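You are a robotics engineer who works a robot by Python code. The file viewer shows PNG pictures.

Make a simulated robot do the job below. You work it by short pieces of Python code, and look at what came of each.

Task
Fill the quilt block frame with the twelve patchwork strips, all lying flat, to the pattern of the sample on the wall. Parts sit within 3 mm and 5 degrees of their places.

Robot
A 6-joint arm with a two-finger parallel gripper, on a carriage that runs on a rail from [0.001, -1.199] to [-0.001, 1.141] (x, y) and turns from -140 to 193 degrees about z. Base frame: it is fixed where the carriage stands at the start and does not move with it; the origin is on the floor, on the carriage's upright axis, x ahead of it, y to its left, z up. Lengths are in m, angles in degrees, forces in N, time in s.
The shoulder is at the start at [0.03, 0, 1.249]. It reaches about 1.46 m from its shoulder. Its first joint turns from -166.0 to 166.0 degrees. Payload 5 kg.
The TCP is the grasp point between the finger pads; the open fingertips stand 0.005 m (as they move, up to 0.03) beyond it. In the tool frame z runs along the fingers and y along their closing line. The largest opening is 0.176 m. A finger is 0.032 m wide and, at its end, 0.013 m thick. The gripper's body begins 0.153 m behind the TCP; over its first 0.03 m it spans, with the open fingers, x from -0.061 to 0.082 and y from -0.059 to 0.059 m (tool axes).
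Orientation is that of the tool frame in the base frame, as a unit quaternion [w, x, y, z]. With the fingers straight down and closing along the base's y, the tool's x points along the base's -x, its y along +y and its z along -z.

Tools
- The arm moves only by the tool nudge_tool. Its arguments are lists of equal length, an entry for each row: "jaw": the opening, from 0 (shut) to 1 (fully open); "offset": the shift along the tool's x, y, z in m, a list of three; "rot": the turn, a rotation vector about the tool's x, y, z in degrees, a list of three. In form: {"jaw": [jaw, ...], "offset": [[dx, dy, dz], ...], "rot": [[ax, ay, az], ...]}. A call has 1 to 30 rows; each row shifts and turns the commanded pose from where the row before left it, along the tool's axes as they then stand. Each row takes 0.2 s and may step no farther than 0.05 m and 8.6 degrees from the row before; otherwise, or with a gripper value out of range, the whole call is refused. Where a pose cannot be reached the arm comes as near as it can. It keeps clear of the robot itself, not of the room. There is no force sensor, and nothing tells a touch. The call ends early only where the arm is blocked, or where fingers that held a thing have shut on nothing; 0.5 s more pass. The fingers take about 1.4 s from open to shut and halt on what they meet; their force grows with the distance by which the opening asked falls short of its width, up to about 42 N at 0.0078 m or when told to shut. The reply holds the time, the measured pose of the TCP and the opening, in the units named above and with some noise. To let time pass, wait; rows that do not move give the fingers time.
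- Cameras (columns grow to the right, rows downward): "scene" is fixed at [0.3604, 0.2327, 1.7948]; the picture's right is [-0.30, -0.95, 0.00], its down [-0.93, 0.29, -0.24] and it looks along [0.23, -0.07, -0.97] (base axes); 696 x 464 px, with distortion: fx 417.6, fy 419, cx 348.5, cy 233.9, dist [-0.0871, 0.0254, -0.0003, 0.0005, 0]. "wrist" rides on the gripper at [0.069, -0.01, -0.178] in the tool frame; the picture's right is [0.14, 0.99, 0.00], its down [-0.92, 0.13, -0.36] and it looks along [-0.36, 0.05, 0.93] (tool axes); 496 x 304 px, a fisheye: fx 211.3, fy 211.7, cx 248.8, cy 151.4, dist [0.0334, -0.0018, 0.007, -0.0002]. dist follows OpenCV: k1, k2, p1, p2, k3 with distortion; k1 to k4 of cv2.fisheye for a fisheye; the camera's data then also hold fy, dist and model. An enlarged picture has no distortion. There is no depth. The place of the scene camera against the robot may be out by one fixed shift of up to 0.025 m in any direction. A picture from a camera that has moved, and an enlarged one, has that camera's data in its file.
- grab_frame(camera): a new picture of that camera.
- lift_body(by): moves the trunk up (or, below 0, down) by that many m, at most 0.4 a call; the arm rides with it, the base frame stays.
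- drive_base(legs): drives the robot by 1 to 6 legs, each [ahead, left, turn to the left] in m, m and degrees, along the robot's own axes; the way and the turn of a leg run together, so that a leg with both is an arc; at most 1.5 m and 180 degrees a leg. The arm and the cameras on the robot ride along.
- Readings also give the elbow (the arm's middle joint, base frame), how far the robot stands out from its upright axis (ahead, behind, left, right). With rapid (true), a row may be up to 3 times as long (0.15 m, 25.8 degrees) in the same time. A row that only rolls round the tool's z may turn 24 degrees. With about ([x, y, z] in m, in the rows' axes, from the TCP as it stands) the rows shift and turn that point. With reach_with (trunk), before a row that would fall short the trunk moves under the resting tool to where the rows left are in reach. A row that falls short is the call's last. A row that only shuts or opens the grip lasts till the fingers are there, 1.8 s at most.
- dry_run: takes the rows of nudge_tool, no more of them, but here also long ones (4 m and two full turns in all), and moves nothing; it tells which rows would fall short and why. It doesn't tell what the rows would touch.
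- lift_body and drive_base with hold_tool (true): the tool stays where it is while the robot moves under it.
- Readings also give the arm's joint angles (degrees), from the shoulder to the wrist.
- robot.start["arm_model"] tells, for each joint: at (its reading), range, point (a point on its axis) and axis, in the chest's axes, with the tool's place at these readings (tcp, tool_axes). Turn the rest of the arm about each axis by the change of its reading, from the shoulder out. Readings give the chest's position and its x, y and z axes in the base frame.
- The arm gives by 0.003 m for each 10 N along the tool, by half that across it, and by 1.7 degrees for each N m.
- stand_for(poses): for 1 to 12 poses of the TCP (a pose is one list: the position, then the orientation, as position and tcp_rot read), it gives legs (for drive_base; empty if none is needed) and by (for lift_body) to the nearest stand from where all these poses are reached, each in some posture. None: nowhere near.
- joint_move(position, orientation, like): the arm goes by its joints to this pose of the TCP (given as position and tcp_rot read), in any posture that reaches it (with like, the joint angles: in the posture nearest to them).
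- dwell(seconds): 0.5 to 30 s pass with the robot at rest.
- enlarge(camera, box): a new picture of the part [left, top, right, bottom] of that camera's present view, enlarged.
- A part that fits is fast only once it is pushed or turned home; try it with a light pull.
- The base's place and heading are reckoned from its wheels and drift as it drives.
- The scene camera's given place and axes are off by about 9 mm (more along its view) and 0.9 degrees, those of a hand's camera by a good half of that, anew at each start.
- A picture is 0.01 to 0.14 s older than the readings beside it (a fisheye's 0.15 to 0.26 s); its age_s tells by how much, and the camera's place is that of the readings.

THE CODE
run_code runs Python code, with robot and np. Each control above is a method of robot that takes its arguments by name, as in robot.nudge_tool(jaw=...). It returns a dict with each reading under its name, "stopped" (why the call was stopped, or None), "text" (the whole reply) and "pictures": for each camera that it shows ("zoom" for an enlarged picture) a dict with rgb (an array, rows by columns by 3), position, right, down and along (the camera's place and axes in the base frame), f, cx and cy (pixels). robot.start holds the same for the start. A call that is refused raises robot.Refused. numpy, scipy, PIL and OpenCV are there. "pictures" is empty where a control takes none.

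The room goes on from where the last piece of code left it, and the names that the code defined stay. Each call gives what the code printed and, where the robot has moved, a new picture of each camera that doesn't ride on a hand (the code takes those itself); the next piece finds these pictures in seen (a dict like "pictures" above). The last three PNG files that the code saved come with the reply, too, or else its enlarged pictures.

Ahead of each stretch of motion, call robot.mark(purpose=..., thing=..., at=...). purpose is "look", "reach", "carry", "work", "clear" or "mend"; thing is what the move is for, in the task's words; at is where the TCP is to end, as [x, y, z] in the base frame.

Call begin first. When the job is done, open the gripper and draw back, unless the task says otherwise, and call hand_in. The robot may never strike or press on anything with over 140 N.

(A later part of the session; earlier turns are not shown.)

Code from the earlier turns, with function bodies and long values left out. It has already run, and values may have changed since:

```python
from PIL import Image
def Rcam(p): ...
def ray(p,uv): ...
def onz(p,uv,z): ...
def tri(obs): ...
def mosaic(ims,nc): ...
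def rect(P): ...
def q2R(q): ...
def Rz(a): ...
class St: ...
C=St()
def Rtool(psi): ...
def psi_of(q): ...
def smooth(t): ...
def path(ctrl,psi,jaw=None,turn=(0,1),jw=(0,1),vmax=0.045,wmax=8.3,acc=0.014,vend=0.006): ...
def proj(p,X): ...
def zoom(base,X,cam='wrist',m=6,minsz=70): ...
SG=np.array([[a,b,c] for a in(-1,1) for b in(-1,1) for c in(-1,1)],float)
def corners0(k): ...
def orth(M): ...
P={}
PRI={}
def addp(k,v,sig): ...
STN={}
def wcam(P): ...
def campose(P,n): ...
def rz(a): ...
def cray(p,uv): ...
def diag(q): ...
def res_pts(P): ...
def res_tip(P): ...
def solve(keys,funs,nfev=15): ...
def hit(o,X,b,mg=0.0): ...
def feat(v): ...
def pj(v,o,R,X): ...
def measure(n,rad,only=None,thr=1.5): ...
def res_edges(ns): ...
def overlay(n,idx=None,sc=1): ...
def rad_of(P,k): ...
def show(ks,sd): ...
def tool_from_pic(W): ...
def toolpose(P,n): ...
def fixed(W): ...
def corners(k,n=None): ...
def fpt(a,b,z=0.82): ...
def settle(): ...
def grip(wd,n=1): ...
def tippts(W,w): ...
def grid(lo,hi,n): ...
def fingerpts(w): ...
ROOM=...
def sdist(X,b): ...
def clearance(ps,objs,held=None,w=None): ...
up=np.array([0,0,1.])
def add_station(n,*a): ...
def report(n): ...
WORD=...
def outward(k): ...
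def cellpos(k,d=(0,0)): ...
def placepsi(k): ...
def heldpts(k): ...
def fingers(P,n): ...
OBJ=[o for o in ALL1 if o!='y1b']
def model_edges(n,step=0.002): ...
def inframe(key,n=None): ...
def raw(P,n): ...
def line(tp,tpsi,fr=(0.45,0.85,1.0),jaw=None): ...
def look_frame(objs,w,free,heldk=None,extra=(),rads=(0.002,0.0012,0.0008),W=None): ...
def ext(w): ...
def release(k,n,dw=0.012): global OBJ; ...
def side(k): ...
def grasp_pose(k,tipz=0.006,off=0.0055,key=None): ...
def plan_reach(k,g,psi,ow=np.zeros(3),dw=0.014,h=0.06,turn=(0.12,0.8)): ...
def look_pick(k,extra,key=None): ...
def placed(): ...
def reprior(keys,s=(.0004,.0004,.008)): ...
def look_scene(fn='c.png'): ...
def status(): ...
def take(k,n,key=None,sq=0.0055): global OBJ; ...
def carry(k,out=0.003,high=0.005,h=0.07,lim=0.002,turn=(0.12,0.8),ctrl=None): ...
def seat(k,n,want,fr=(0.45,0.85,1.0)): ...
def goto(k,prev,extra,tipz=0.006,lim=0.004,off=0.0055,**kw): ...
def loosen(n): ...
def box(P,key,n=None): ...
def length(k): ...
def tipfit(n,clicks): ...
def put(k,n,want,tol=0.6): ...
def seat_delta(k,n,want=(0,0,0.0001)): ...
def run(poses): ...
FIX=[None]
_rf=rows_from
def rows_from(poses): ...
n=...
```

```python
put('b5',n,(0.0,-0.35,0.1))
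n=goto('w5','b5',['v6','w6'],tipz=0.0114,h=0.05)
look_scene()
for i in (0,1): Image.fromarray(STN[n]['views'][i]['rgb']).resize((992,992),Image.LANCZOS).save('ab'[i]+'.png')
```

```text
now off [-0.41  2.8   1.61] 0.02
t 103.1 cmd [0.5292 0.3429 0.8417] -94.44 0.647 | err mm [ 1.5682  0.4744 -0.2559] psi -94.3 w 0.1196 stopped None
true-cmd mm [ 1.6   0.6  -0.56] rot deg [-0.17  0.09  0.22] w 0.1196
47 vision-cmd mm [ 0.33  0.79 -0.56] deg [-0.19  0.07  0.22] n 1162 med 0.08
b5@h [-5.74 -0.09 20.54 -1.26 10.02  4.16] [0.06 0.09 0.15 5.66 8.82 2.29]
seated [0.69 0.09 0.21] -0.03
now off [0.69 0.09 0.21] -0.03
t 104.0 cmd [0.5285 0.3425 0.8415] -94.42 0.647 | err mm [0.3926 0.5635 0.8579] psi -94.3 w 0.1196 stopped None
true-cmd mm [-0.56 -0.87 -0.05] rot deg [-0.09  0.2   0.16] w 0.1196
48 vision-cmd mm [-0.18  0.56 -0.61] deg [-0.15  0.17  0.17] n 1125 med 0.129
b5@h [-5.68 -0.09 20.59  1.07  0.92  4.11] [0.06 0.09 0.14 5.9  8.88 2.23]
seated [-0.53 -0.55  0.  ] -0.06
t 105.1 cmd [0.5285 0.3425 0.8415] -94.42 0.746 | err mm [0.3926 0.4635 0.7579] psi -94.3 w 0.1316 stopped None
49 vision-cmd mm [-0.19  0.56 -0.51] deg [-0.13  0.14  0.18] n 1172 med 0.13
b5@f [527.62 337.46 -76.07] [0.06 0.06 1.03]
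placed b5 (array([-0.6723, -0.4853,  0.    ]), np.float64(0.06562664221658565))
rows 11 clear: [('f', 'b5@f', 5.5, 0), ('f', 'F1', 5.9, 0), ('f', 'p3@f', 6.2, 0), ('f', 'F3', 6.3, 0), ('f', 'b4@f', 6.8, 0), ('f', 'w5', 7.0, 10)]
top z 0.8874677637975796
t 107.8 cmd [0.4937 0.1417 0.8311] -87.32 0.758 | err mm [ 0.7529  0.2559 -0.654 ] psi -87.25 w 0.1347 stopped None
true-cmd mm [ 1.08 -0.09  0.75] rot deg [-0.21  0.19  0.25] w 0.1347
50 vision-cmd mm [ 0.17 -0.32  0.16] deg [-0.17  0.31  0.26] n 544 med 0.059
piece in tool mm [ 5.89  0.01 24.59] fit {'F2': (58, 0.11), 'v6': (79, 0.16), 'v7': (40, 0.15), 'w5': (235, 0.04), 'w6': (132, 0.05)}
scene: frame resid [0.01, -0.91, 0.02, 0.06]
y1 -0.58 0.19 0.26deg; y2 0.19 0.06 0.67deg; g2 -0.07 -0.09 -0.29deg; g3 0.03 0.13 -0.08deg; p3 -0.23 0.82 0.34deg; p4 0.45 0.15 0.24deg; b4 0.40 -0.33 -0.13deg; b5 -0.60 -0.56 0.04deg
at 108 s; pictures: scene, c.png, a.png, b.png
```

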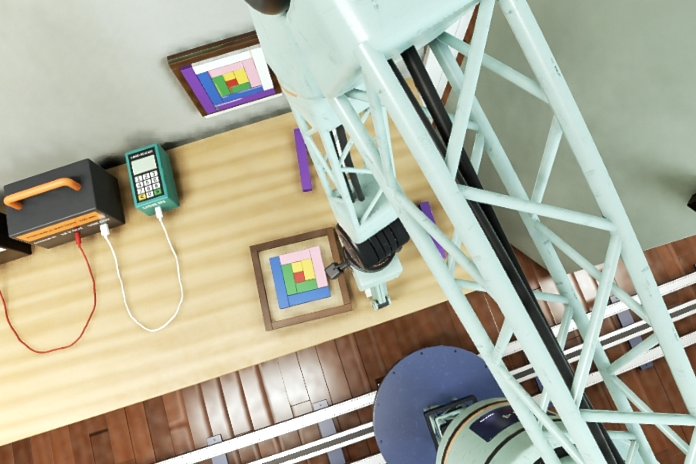

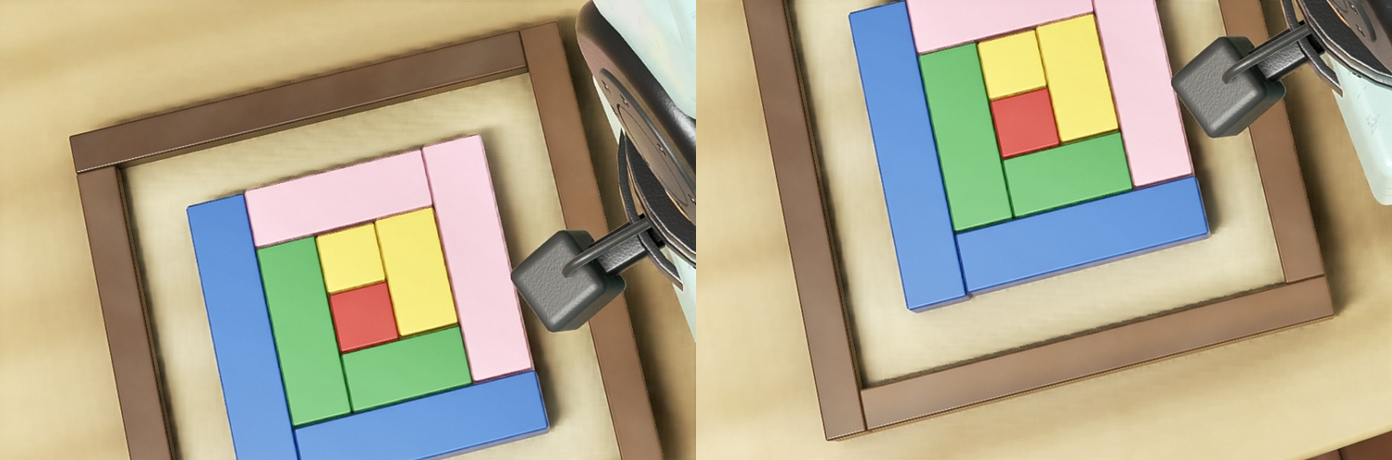

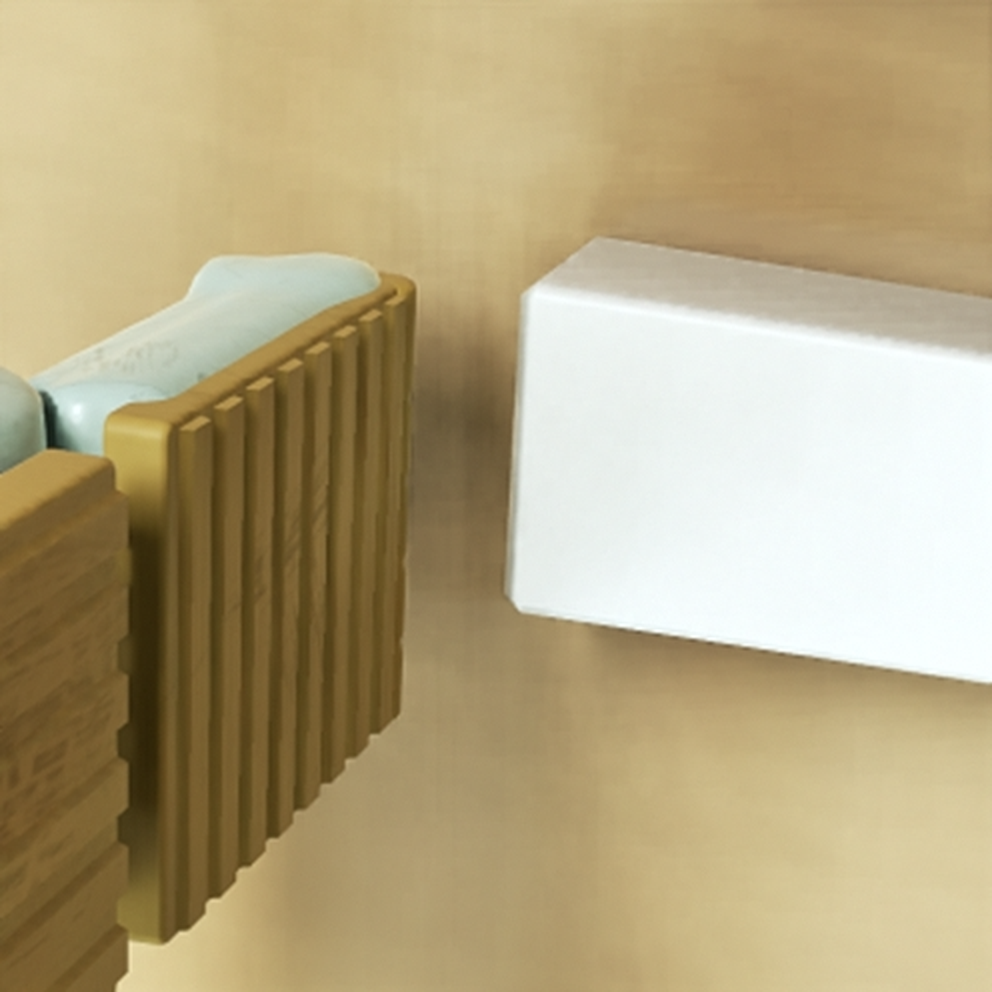

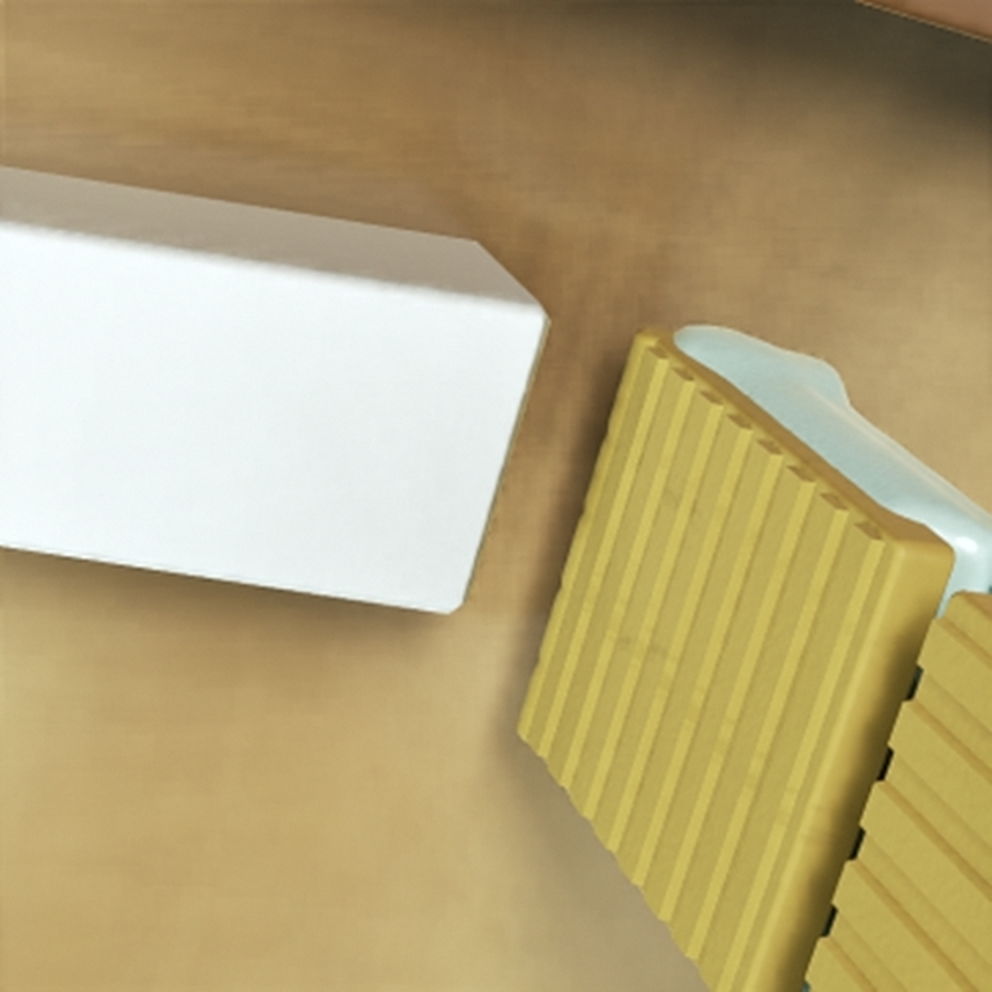

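```python
tipfit(n,[(0,1,-1,(416/2-.25,282/2-.25)),(0,-1,-1,(400/2-.25,712/2-.25)),(1,1,1,(636/2-.25,331/2-.25)),(1,-1,1,(517/2-.25,734/2-.25))])
def sdv(X,b):
    c,R,h=b;q=abs((X-c)@R)-h;return np.linalg.norm(np.maximum(q,0),axis=1)+np.minimum(q.max(1),0)
_me2=model_edges
def model_edges(n,step=0.002):
    o,R,E=_me2(n,step);BX={k:box(P,k,n) for k in STN[n]['objs'] if k!='Fb'};out=[]
    for e in E:
        k=e[0];X=e[5];ok=np.ones(len(X),bool)
        if '@f' in k and e[2][2]==-1: continue
        if '@' in k or k=='red' or k[0]=='F':
            for k2,b in BX.items():
                if k2!=k and not(k[0]=='F' and k2[0]=='F'): ok&=sdv(X,b)>0.0022
        if ok.any(): out.append(e[:5]+(X[ok],)+e[6:])
    return o,R,out
P['p3@f'][:2]+=(rz(P['fr'][2])@[0,-0.001,0])[:2]
take('w5',n,sq=0.006)
FIX[0]=np.array([0.16,-0.1,0])
try: n=carry('w5',out=0.0022,high=0.0128,h=0.062,lim=0.0015,turn=(0.2,0.8))
finally: FIX[0]=None
```

```text
w,e,y0 [134.7511  19.5931  -0.0814] read 0.1347 model e 18.61754104755416 [-0.    0.12 -0.01  0.33  0.06 -0.17 -0.06 -0.22  0.05]
t 108.8 cmd [0.4937 0.1417 0.8311] -87.32 0.645 | err mm [ 0.6529  0.2559 -0.254 ] psi -87.16 w 0.1194 stopped None
rows 18 clear: [('h', 'p4@f', 2.2, 17), ('h', 'p3@f', 2.7, 17), ('h', 'F3', 2.7, 17), ('h', 'b5@f', 3.3, 17), ('f', 'p4@f', 7.4, 17), ('f', 'b5@f', 8.1, 17)]
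top z 0.9026260135741918
t 112.8 cmd [0.6045 0.2839 0.8577] -4.42 0.645 | err mm [-0.8076 -0.2423  0.5552] psi -4.59 w 0.1194 stopped None
true-cmd mm [-1.04 -0.13  0.25] rot deg [ 0.29 -0.22 -0.11] w 0.1194
52 vision-cmd mm [-0.41  0.41  0.3 ] deg [ 0.29 -0.24 -0.11] n 747 med 0.034
w5@h [ 5.83  0.01 24.94 -1.12  7.71  5.33] [0.06 0.1  0.17 6.08 8.2  2.08]
held (array([ 1.9175,  0.6292, 12.7263]), np.float64(-0.4115725800211436))
at 113 s; pictures: scene, a.png
```

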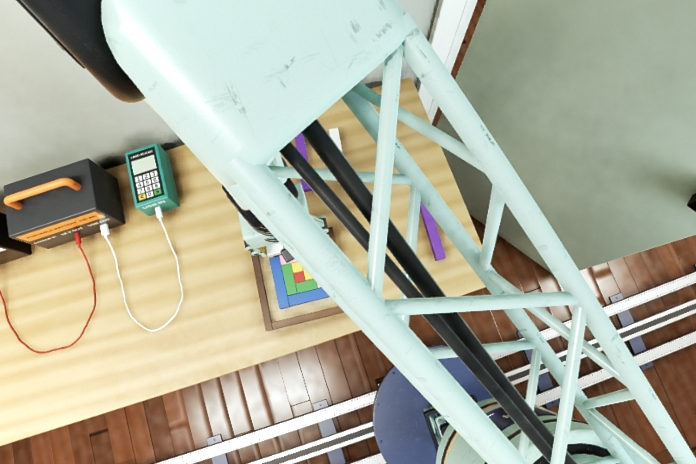

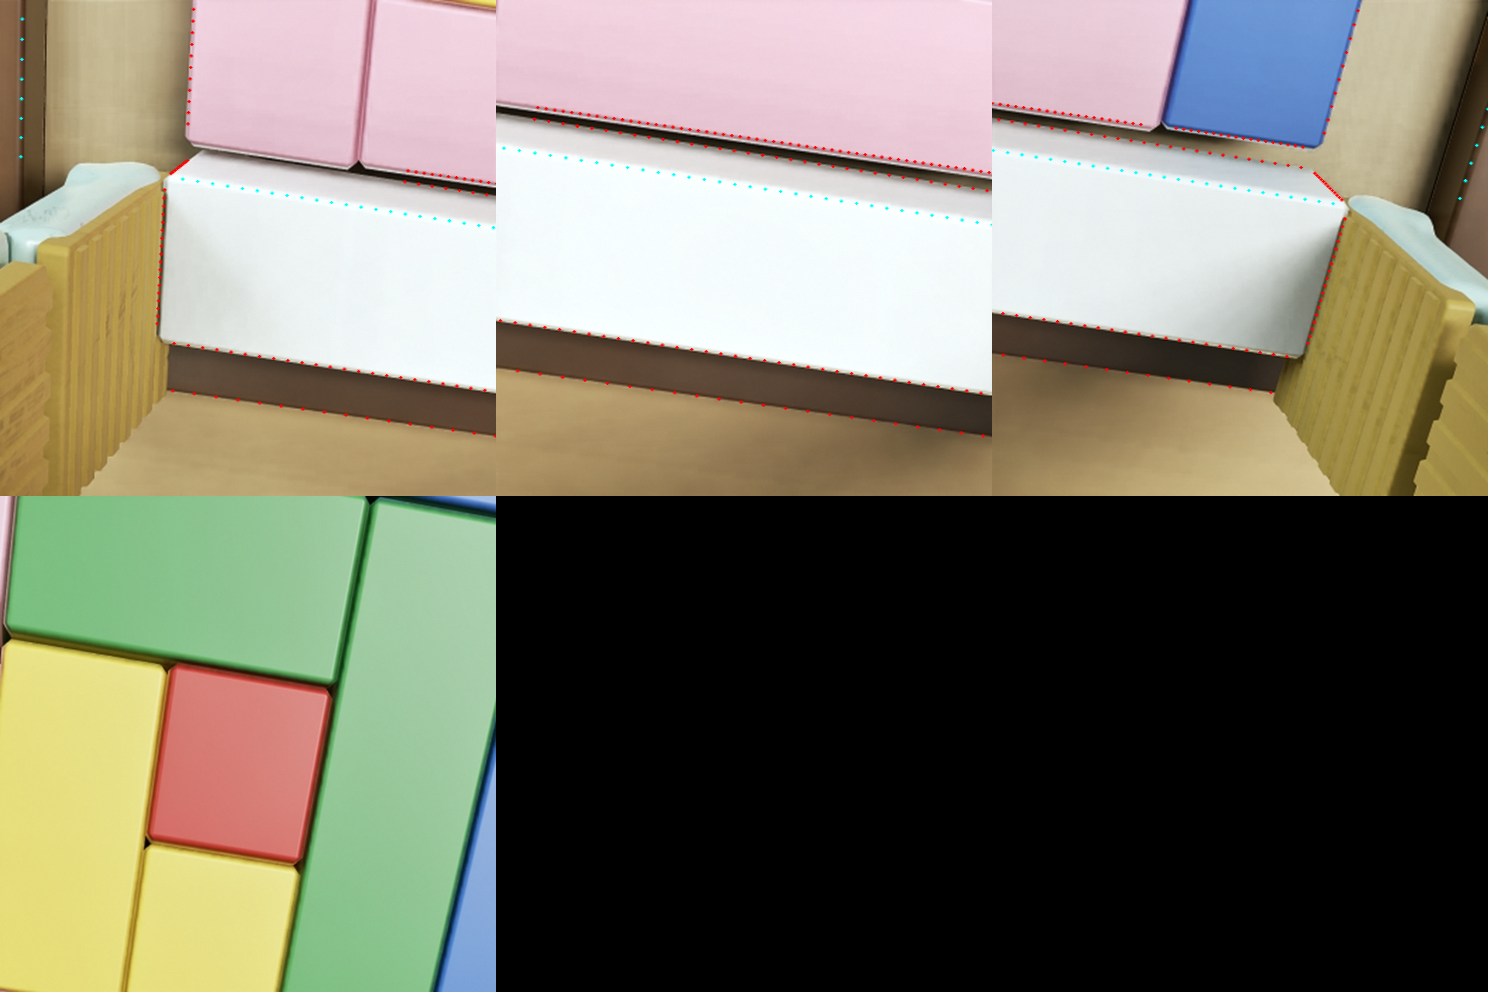

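```python
def wallgap(k,n):
    c,R,h=box(P,k+'@h',n);X=(SG[SG[:,2]<0]*h)@R.T+c;L=(X-fpt(0,0,P['zt'][0]+P['fd'][2]))@rz(P['fr'][2])*1000
    gp=P['fd'][0]*1000-abs(L[:,:2]);print('bottom corners (X,Y,z | gap to rails)\n',np.c_[L,gp].round(2));return gp.min()
def lock(k): addp(k+'@h',P[k+'@h'],[.0002,.0002,.0002,.004,.01,.002])
lock('w5')
n,e,a=seat('w5',n,(-0.1,0.1,11.3),fr=(0.6,1.0));gp=wallgap('w5',n)
```

```text
now off [ 1.92  0.63 12.73] -0.41
t 114.1 cmd [0.6025 0.2836 0.8563] -4.18 0.645 | err mm [ 0.5447  0.3297 -0.5185] psi -4.13 w 0.1194 stopped None
true-cmd mm [ 0.51 -0.26  1.18] rot deg [ 0.05 -0.08  0.17] w 0.1194
53 vision-cmd mm [0.19 0.04 0.21] deg [ 0.05 -0.07  0.15] n 569 med 0.036
w5@h [ 5.83  0.   24.97 -0.58  6.95  5.25] [0.06 0.07 0.13 3.28 9.21 1.25]
seated [ 0.47 -0.38 11.2 ] 0.09
bottom corners (X,Y,z | gap to rails)
 [[ 84.32 -60.17  11.04  -0.08  24.07]
 [ 60.74 -60.21  11.17  23.5   24.03]
 [ 84.12  59.47  11.22   0.12  24.77]
 [ 60.54  59.43  11.36  23.7   24.81]]
at 115 s; pictures: scene, b.png
```

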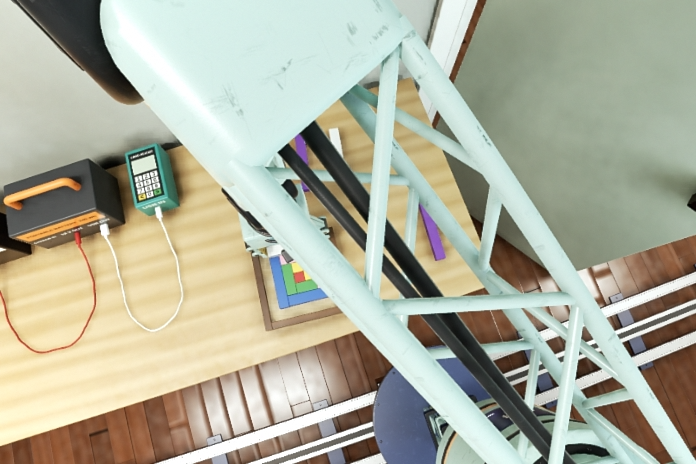

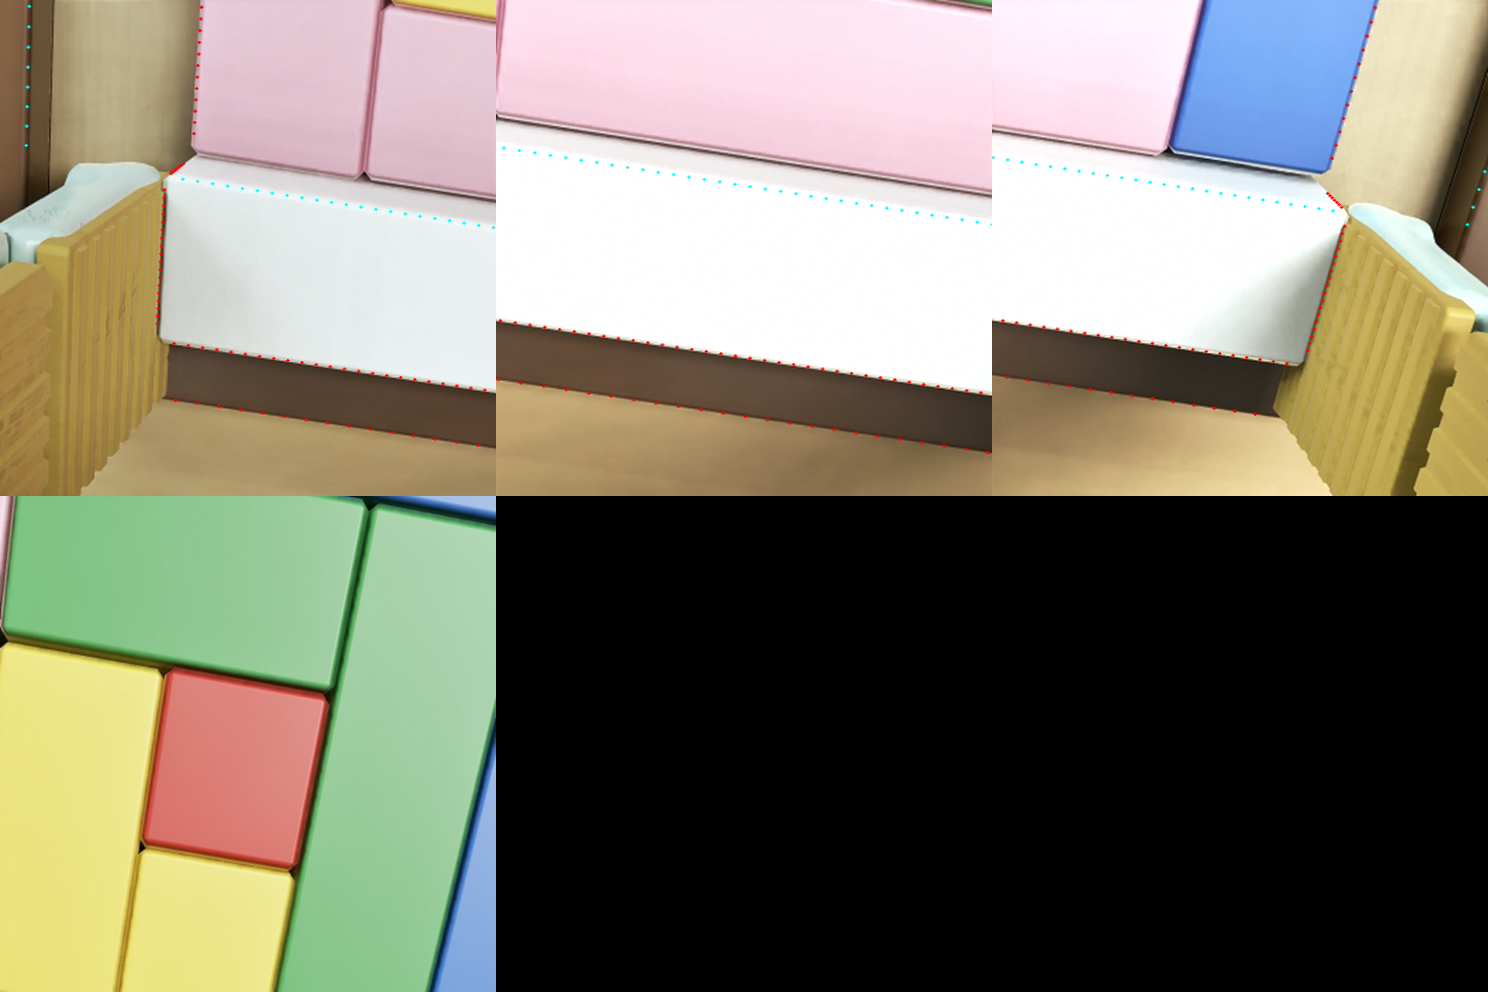

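```python
def insert(k,n,dxy,dpsi=0.0):
    d,a=inframe(k+'@h',n);Rf=rz(P['fr'][2]);q=C.p+Rf@np.array([dxy[0],dxy[1],0])/1000;psi=C.psi+dpsi;h0=P[k+'@h'].copy()
    robot.mark(purpose='carry',thing=WORD[k],at=(q-up*d[2]/1000).tolist())
    ps=[(q,psi,C.jaw)] if (np.hypot(*dxy)>0.05 or abs(dpsi)>0.02) else []
    ps+=[(q-up*(d[2]-10.2)/1000,psi,C.jaw),(q-up*(d[2]-8.0)/1000,psi,C.jaw)]
    run(ps);addp(k+'@h',h0,[.001,.0003,.001,.02,.1,.003])
    n=look_frame(OBJ+[k+'@h'],length(k),[k+'@h'],k);d,a=inframe(k+'@h',n);print('entered',d.round(2),round(a,2),'shift in grip',((P[k+'@h']-h0)*1000).round(2));wallgap(k,n)
    m=int(np.ceil(length(k)/0.05));Image.fromarray(mosaic(overlay(n,range(m)),m)).save('a.png')
    ok=d[2]<8.7 and abs(P[k+'@h']-h0)[:3].max()<0.0005 and abs(P[k+'@h']-h0)[4]<0.04
    return n,ok
n,ok=insert('w5',n,(-0.65,0.3));assert ok
lock('w5')
n,e,a=seat('w5',n,(0.2,0.1,0.1),fr=(0.4,0.85,1.0));gp=wallgap('w5',n)
```

```text
t 115.6 cmd [0.6018 0.2839 0.8531] -4.18 0.645 | err mm [0.5696 0.1804 1.1781] psi -4.13 w 0.1194 stopped None
true-cmd mm [-0.66  0.85  1.93] rot deg [ 0.03 -0.04  0.11] w 0.1194
54 vision-cmd mm [0.29 0.47 0.5 ] deg [ 0.04 -0.03  0.12] n 553 med 0.023
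w5@h [  5.31   0.18  25.95  -3.66 -22.04   4.61] [ 0.16  0.1   0.22  7.82 32.92  2.61]
entered [0.38 0.53 7.32] 0.11 shift in grip [ -0.51   0.17   0.98  -3.08 -28.99  -0.63]
bottom corners (X,Y,z | gap to rails)
 [[ 84.5  -59.23   7.32  -0.26  25.01]
 [ 60.92 -59.27   6.79  23.32  24.97]
 [ 84.27  60.4    7.86  -0.03  23.83]
 [ 60.69  60.36   7.33  23.55  23.88]]
Traceback (most recent call last):
  File "code42", line 12, in <module>
    n,ok=insert('w5',n,(-0.65,0.3));assert ok
                                           ^^
AssertionError
at 116 s; pictures: scene, a.png
```

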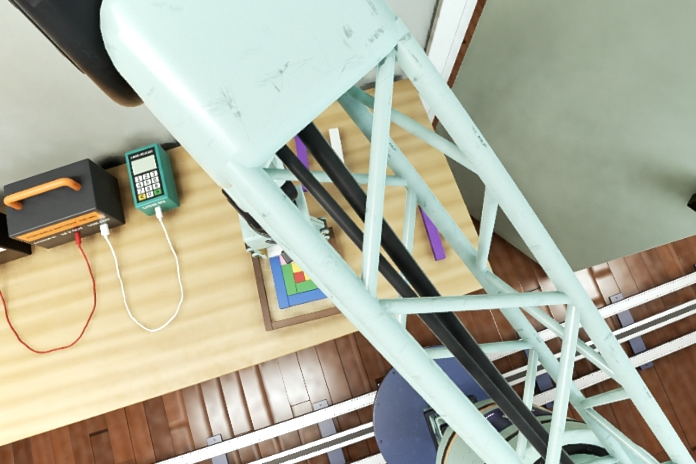

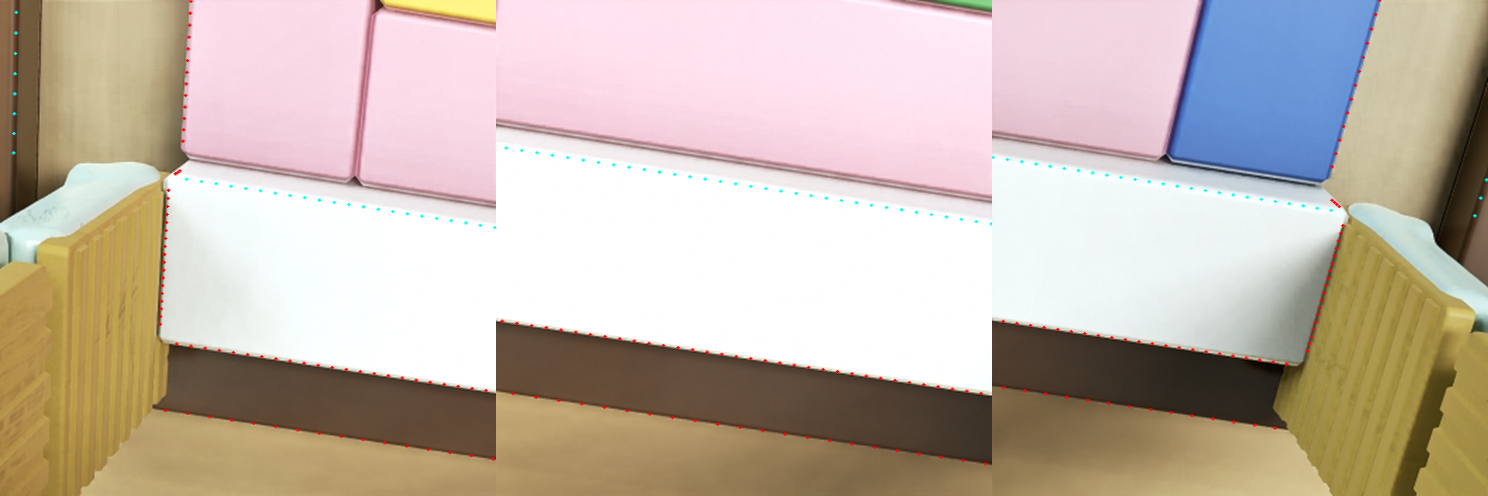

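```python
P['w5@h']=PRI['w5@h'][0].copy();lock('w5');wallgap('w5',n)
n,e,a=seat('w5',n,(0.05,0.15,0.1),fr=(0.4,0.85,1.0));gp=wallgap('w5',n)
```

```text
bottom corners (X,Y,z | gap to rails)
 [[ 83.69 -59.44   8.14   0.55  24.8 ]
 [ 60.11 -59.47   8.29  24.13  24.77]
 [ 83.54  60.19   8.3    0.7   24.05]
 [ 59.96  60.16   8.45  24.28  24.08]]
now off [-0.13  0.35  8.3 ] 0.07
t 116.8 cmd [0.602  0.2837 0.8449] -4.22 0.645 | err mm [0.802  0.1911 2.0733] psi -4.13 w 0.1194 stopped None
true-cmd mm [1.02 1.25 2.19] rot deg [ 0.06 -0.09  0.23] w 0.1194
55 vision-cmd mm [0.44 0.13 1.54] deg [ 0.07 -0.04  0.21] n 508 med 0.039
w5@h [ 5.74  0.01 25.11 -0.34  7.13  5.68] [0.08 0.08 0.15 3.3  9.66 1.38]
seated [ 0.32 -0.17  1.  ] 0.09
bottom corners (X,Y,z | gap to rails)
 [[ 84.16 -59.95   0.83   0.08  24.29]
 [ 60.57 -59.99   0.99  23.67  24.25]
 [ 83.97  59.68   1.01   0.27  24.56]
 [ 60.39  59.65   1.17  23.85  24.59]]
at 117 s; pictures: scene, b.png
```

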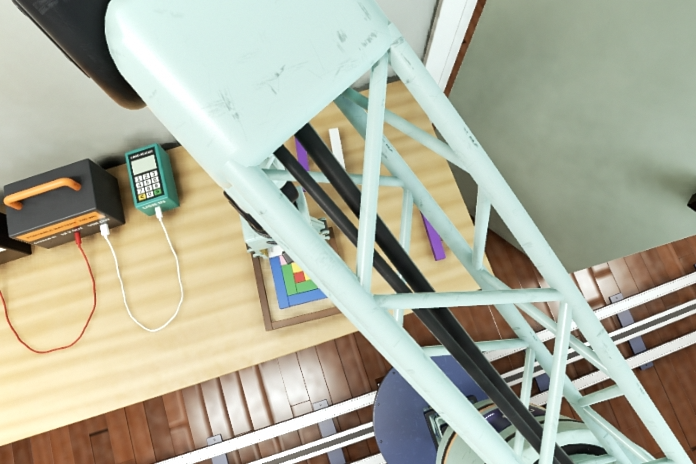

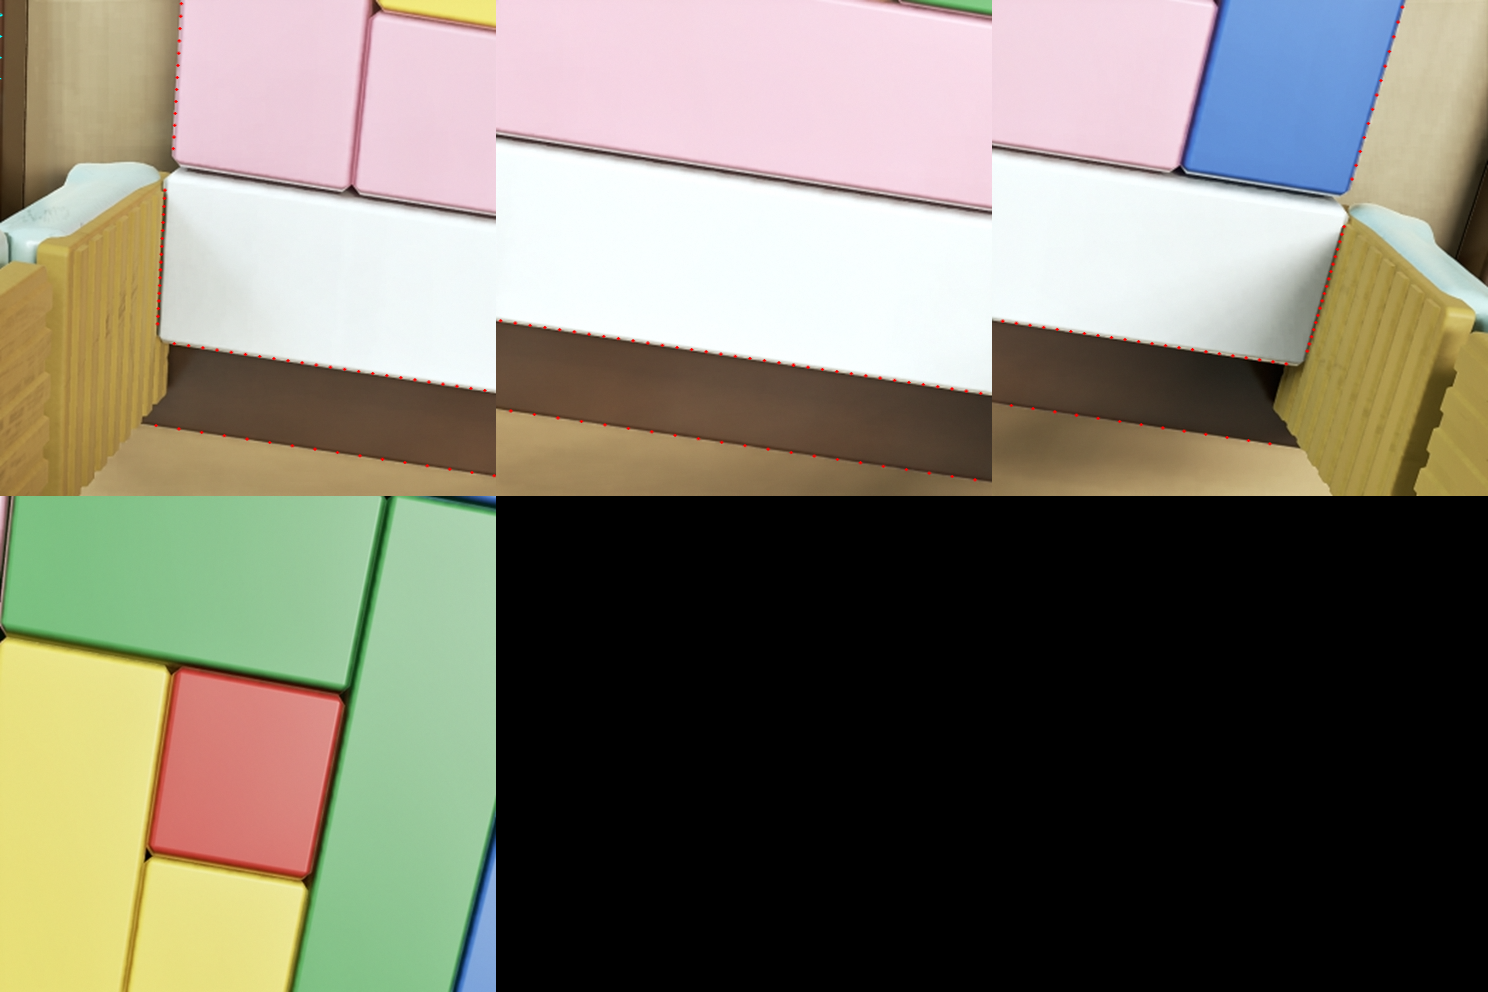

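```python
n=release('w5',n)
Image.fromarray(mosaic(overlay(n,range(3)),3)).save('b.png')
C.p=C.p+[0.0002,0.0002,0.0003]
n=goto('w6','w5',['v7','v6'],tipz=0.0128,h=0.048,turn=(0.15,0.8))
look_scene()
```

```text
t 118.1 cmd [0.602  0.2837 0.8449] -4.22 0.747 | err mm [ 0.402  -0.8089  0.9733] psi -4.13 w 0.1315 stopped None
56 vision-cmd mm [0.53 0.25 0.37] deg [ 0.   -0.06  0.22] n 508 med 0.027
w5@f [ 596.04  284.38 1495.63] [0.07 0.08 1.36]
placed w5 (array([-0.3822, -0.1208,  0.    ]), np.float64(0.11761516098295033))
rows 19 clear: [('f', 'w5@f', 5.9, 0), ('f', 'F3', 6.3, 0), ('f', 'p4@f', 6.8, 0), ('f', 'b5@f', 6.9, 0), ('f', 'w6', 7.0, 18), ('f', 'F2', 8.2, 0)]
top z 0.8858948544668129
t 122.5 cmd [0.7912 0.107  0.8266] -98.4 0.895 | err mm [ 0.194   0.6411 -0.9251] psi -98.28 w 0.1574 stopped None
true-cmd mm [ 1.05 -0.76 -0.07] rot deg [ 0.2  -0.09  0.05] w 0.1574
57 vision-cmd mm [ 0.35 -0.15 -0.4 ] deg [ 0.17 -0.09  0.09] n 505 med 0.073
piece in tool mm [ 5.54 -0.38 19.63] fit {'v7': (169, 0.11), 'w6': (336, 0.05)}
scene: frame resid [0.01, -0.92, -0.11, 0.05]
y1 -0.58 0.19 0.26deg; y2 0.19 0.06 0.67deg; g2 -0.07 -0.09 -0.29deg; g3 0.03 0.13 -0.08deg; p3 -0.23 -0.18 0.34deg; p4 0.45 0.15 0.24deg; b4 0.40 -0.33 -0.13deg; b5 -0.57 -0.54 0.05deg; w5 -0.53 -0.16 0.11deg
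at 123 s; pictures: scene, b.png, a.png, c.png
```

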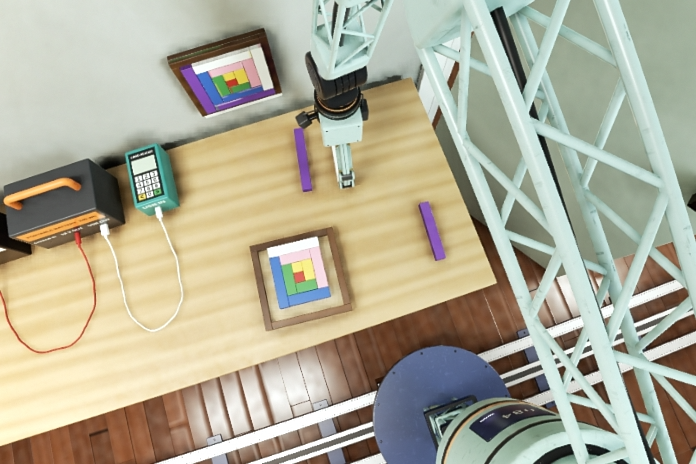

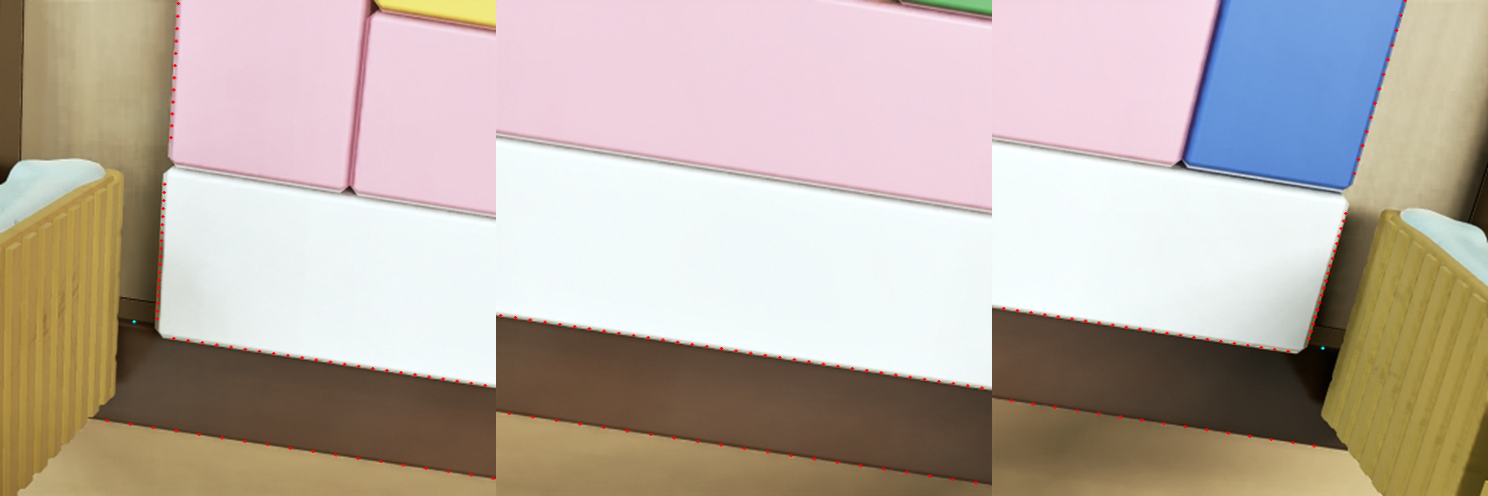

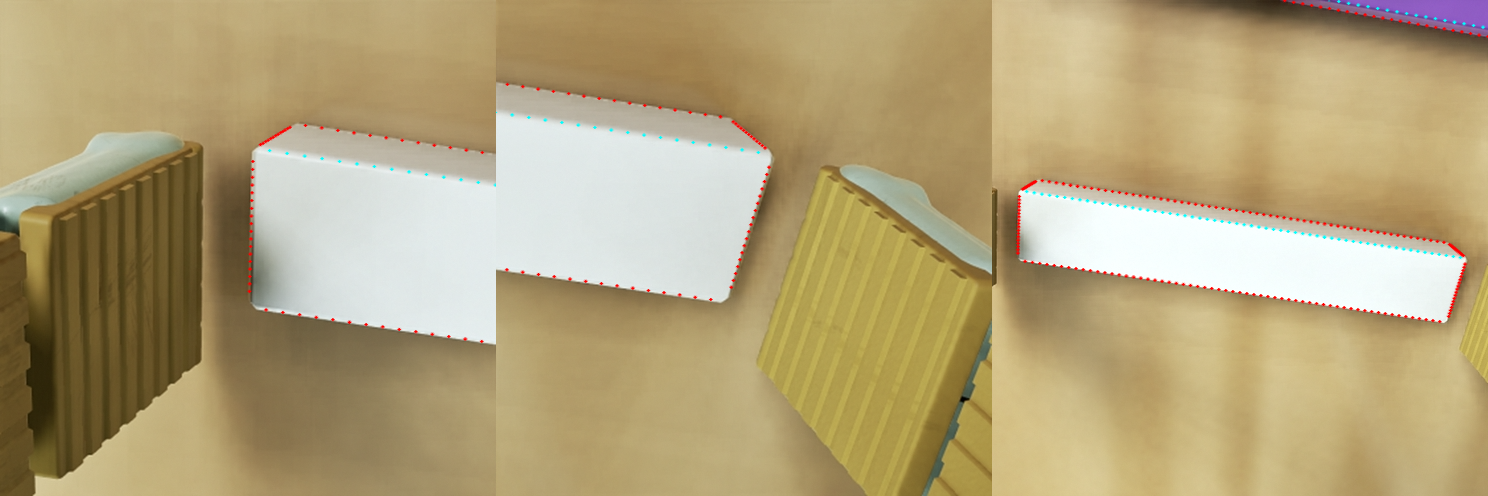

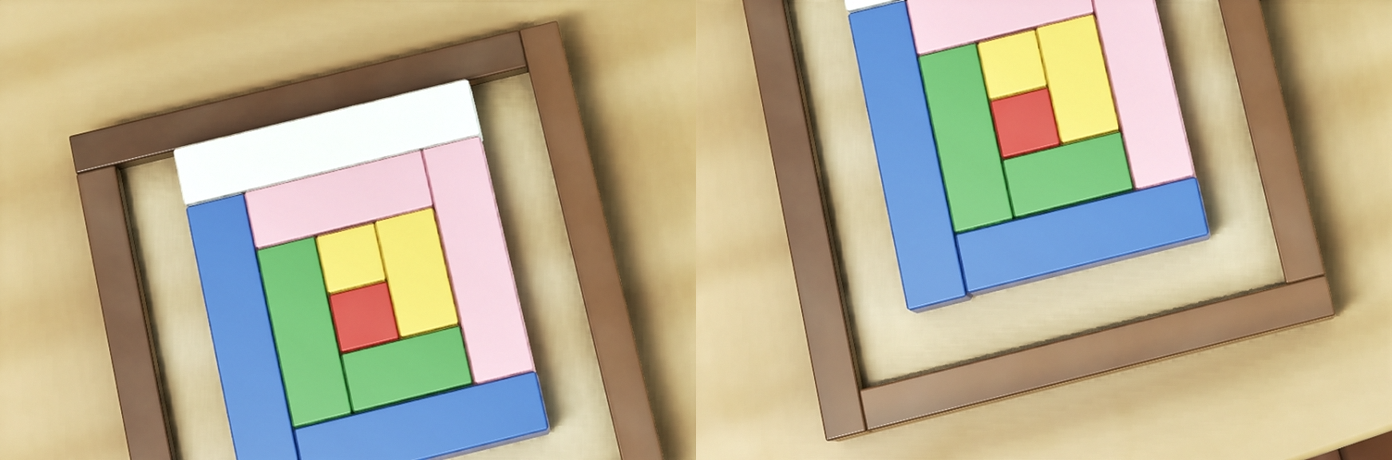

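```python
tipfit(n,[(0,1,-1,(204,145)),(0,-1,-1,(202,359)),(1,1,1,(323,166)),(1,-1,1,(260,362))])
def carry(k,out=0.003,high=0.005,h=0.07,lim=0.002,turn=(0.12,0.8),ctrl=None,d=(0,0)):
    psi=placepsi(k);fin=cellpos(k,d)-Rtool(psi)@P[k+'@h'][:3];ow=outward(k);hov=fin+out*ow+high*up;h2=h-high+0.005
    ps=path((ctrl or [C.p+h*up,C.p+(h+0.02)*up])+[hov+h2*up+0.01*ow,hov+0.7*h2*up+0.006*ow,hov],psi,turn=turn,vmax=0.045,acc=0.008,vend=0.003)
    b=clearance(ps,OBJ,heldpts(k),length(k));assert min(v[0] for v in b.values())>lim
    print('top z',max(q[0][2] for q in ps),{kk:round(v[0]*1000) for kk,v in b.items() if kk[1] in ROOM})
    robot.mark(purpose='carry',thing=WORD[k],at=fin.tolist());run(ps)
    reprior(placed(),(.0004,.0004,.005))
    n=look_frame(OBJ+[k+'@h'],length(k),[k+'@h']+placed()[4:],k,rads=(0.003,0.002,0.0012,0.0008));print('held',inframe(k+'@h',n));status()
    m=int(np.ceil(length(k)/0.05));Image.fromarray(mosaic(overlay(n,range(m)),m)).save('a.png');return n
def show(ks,sd):
    for k in ks:
        if '@f' not in k: print(k,(P[k]*1000).round(2),(sd[k]*1000).round(2))
take('w6',n,sq=0.006)
n=carry('w6',out=0.0028,high=0.0128,h=0.06,lim=0.0015,d=(-0.001,0))
lock('w6')
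n,e,a=seat('w6',n,(-0.8,0.3,11.3),fr=(0.6,1.0));gp=wallgap('w6',n)
```

```text
w,e,y0 [157.6634  12.7869  -0.0458] read 0.1574 model e 11.95923270969024 [ 0.11  0.1   0.09  0.34  0.03 -0.14 -0.3   0.17  0.26]
t 124.1 cmd [0.7912 0.107  0.8266] -98.4 0.781 | err mm [ 0.094   0.7411 -0.7251] psi -98.28 w 0.1437 stopped None
rows 13 clear: [('h', 'F2', 2.7, 12), ('h', 'b4@f', 2.9, 12), ('h', 'w5@f', 3.0, 12), ('h', 'F3', 3.1, 12), ('h', 'p4@f', 3.1, 12), ('f', 'w5@f', 8.4, 12)]
top z 0.8962101715699986 {('f', 'wall'): 60, ('f', 'sample'): 58, ('h', 'wall'): 90, ('h', 'sample'): 109}
t 127.2 cmd [0.5295 0.209  0.8528] -94.42 0.781 | err mm [-0.0997  0.4503  1.119 ] psi -94.3 w 0.1437 stopped None
true-cmd mm [ 0.34 -0.31  0.1 ] rot deg [ 0.1  -0.02  0.03] w 0.1437
59 vision-cmd mm [-0.65  0.71 -0.33] deg [0.09 0.01 0.09] n 725 med 0.021
w6@h [ 5.65  0.03 19.22 -0.36  0.87  1.52] [0.05 0.14 0.14 5.58 7.56 1.85]
held (array([-1.5892, -2.0067, 12.8915]), np.float64(0.001905378444362782))
y1 -0.58 0.19 0.26deg; y2 0.19 0.06 0.67deg; g2 -0.07 -0.09 -0.29deg; g3 0.03 0.13 -0.08deg; p3 -0.23 -0.18 0.34deg; p4 0.45 0.08 0.05deg; b4 0.31 -0.33 -0.13deg; b5 -0.67 -0.52 0.05deg; w5 -0.42 -0.13 0.09deg
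now off [-1.59 -2.01 12.89] 0.0
t 128.5 cmd [0.5305 0.2113 0.8512] -94.43 0.781 | err mm [ 0.6355  1.3114 -0.9895] psi -94.3 w 0.1437 stopped None
true-cmd mm [-0.72  0.74 -0.33] rot deg [0.19 0.16 0.16] w 0.1437
60 vision-cmd mm [-0.18  0.45 -0.38] deg [0.16 0.14 0.1 ] n 529 med 0.032
w6@h [ 5.66  0.02 19.19 -0.38 -0.14  1.73] [0.06 0.08 0.11 3.1  8.85 1.13]
seated [-0.36  0.12 11.28] 0.0
bottom corners (X,Y,z | gap to rails)
 [[-60.19 -83.69  11.41  24.05   0.55]
 [-60.19 -60.07  11.47  24.05  24.17]
 [ 83.43 -83.68  11.09   0.81   0.56]
 [ 83.43 -60.06  11.15   0.81  24.18]]
at 129 s; pictures: scene, a.png, b.png
```

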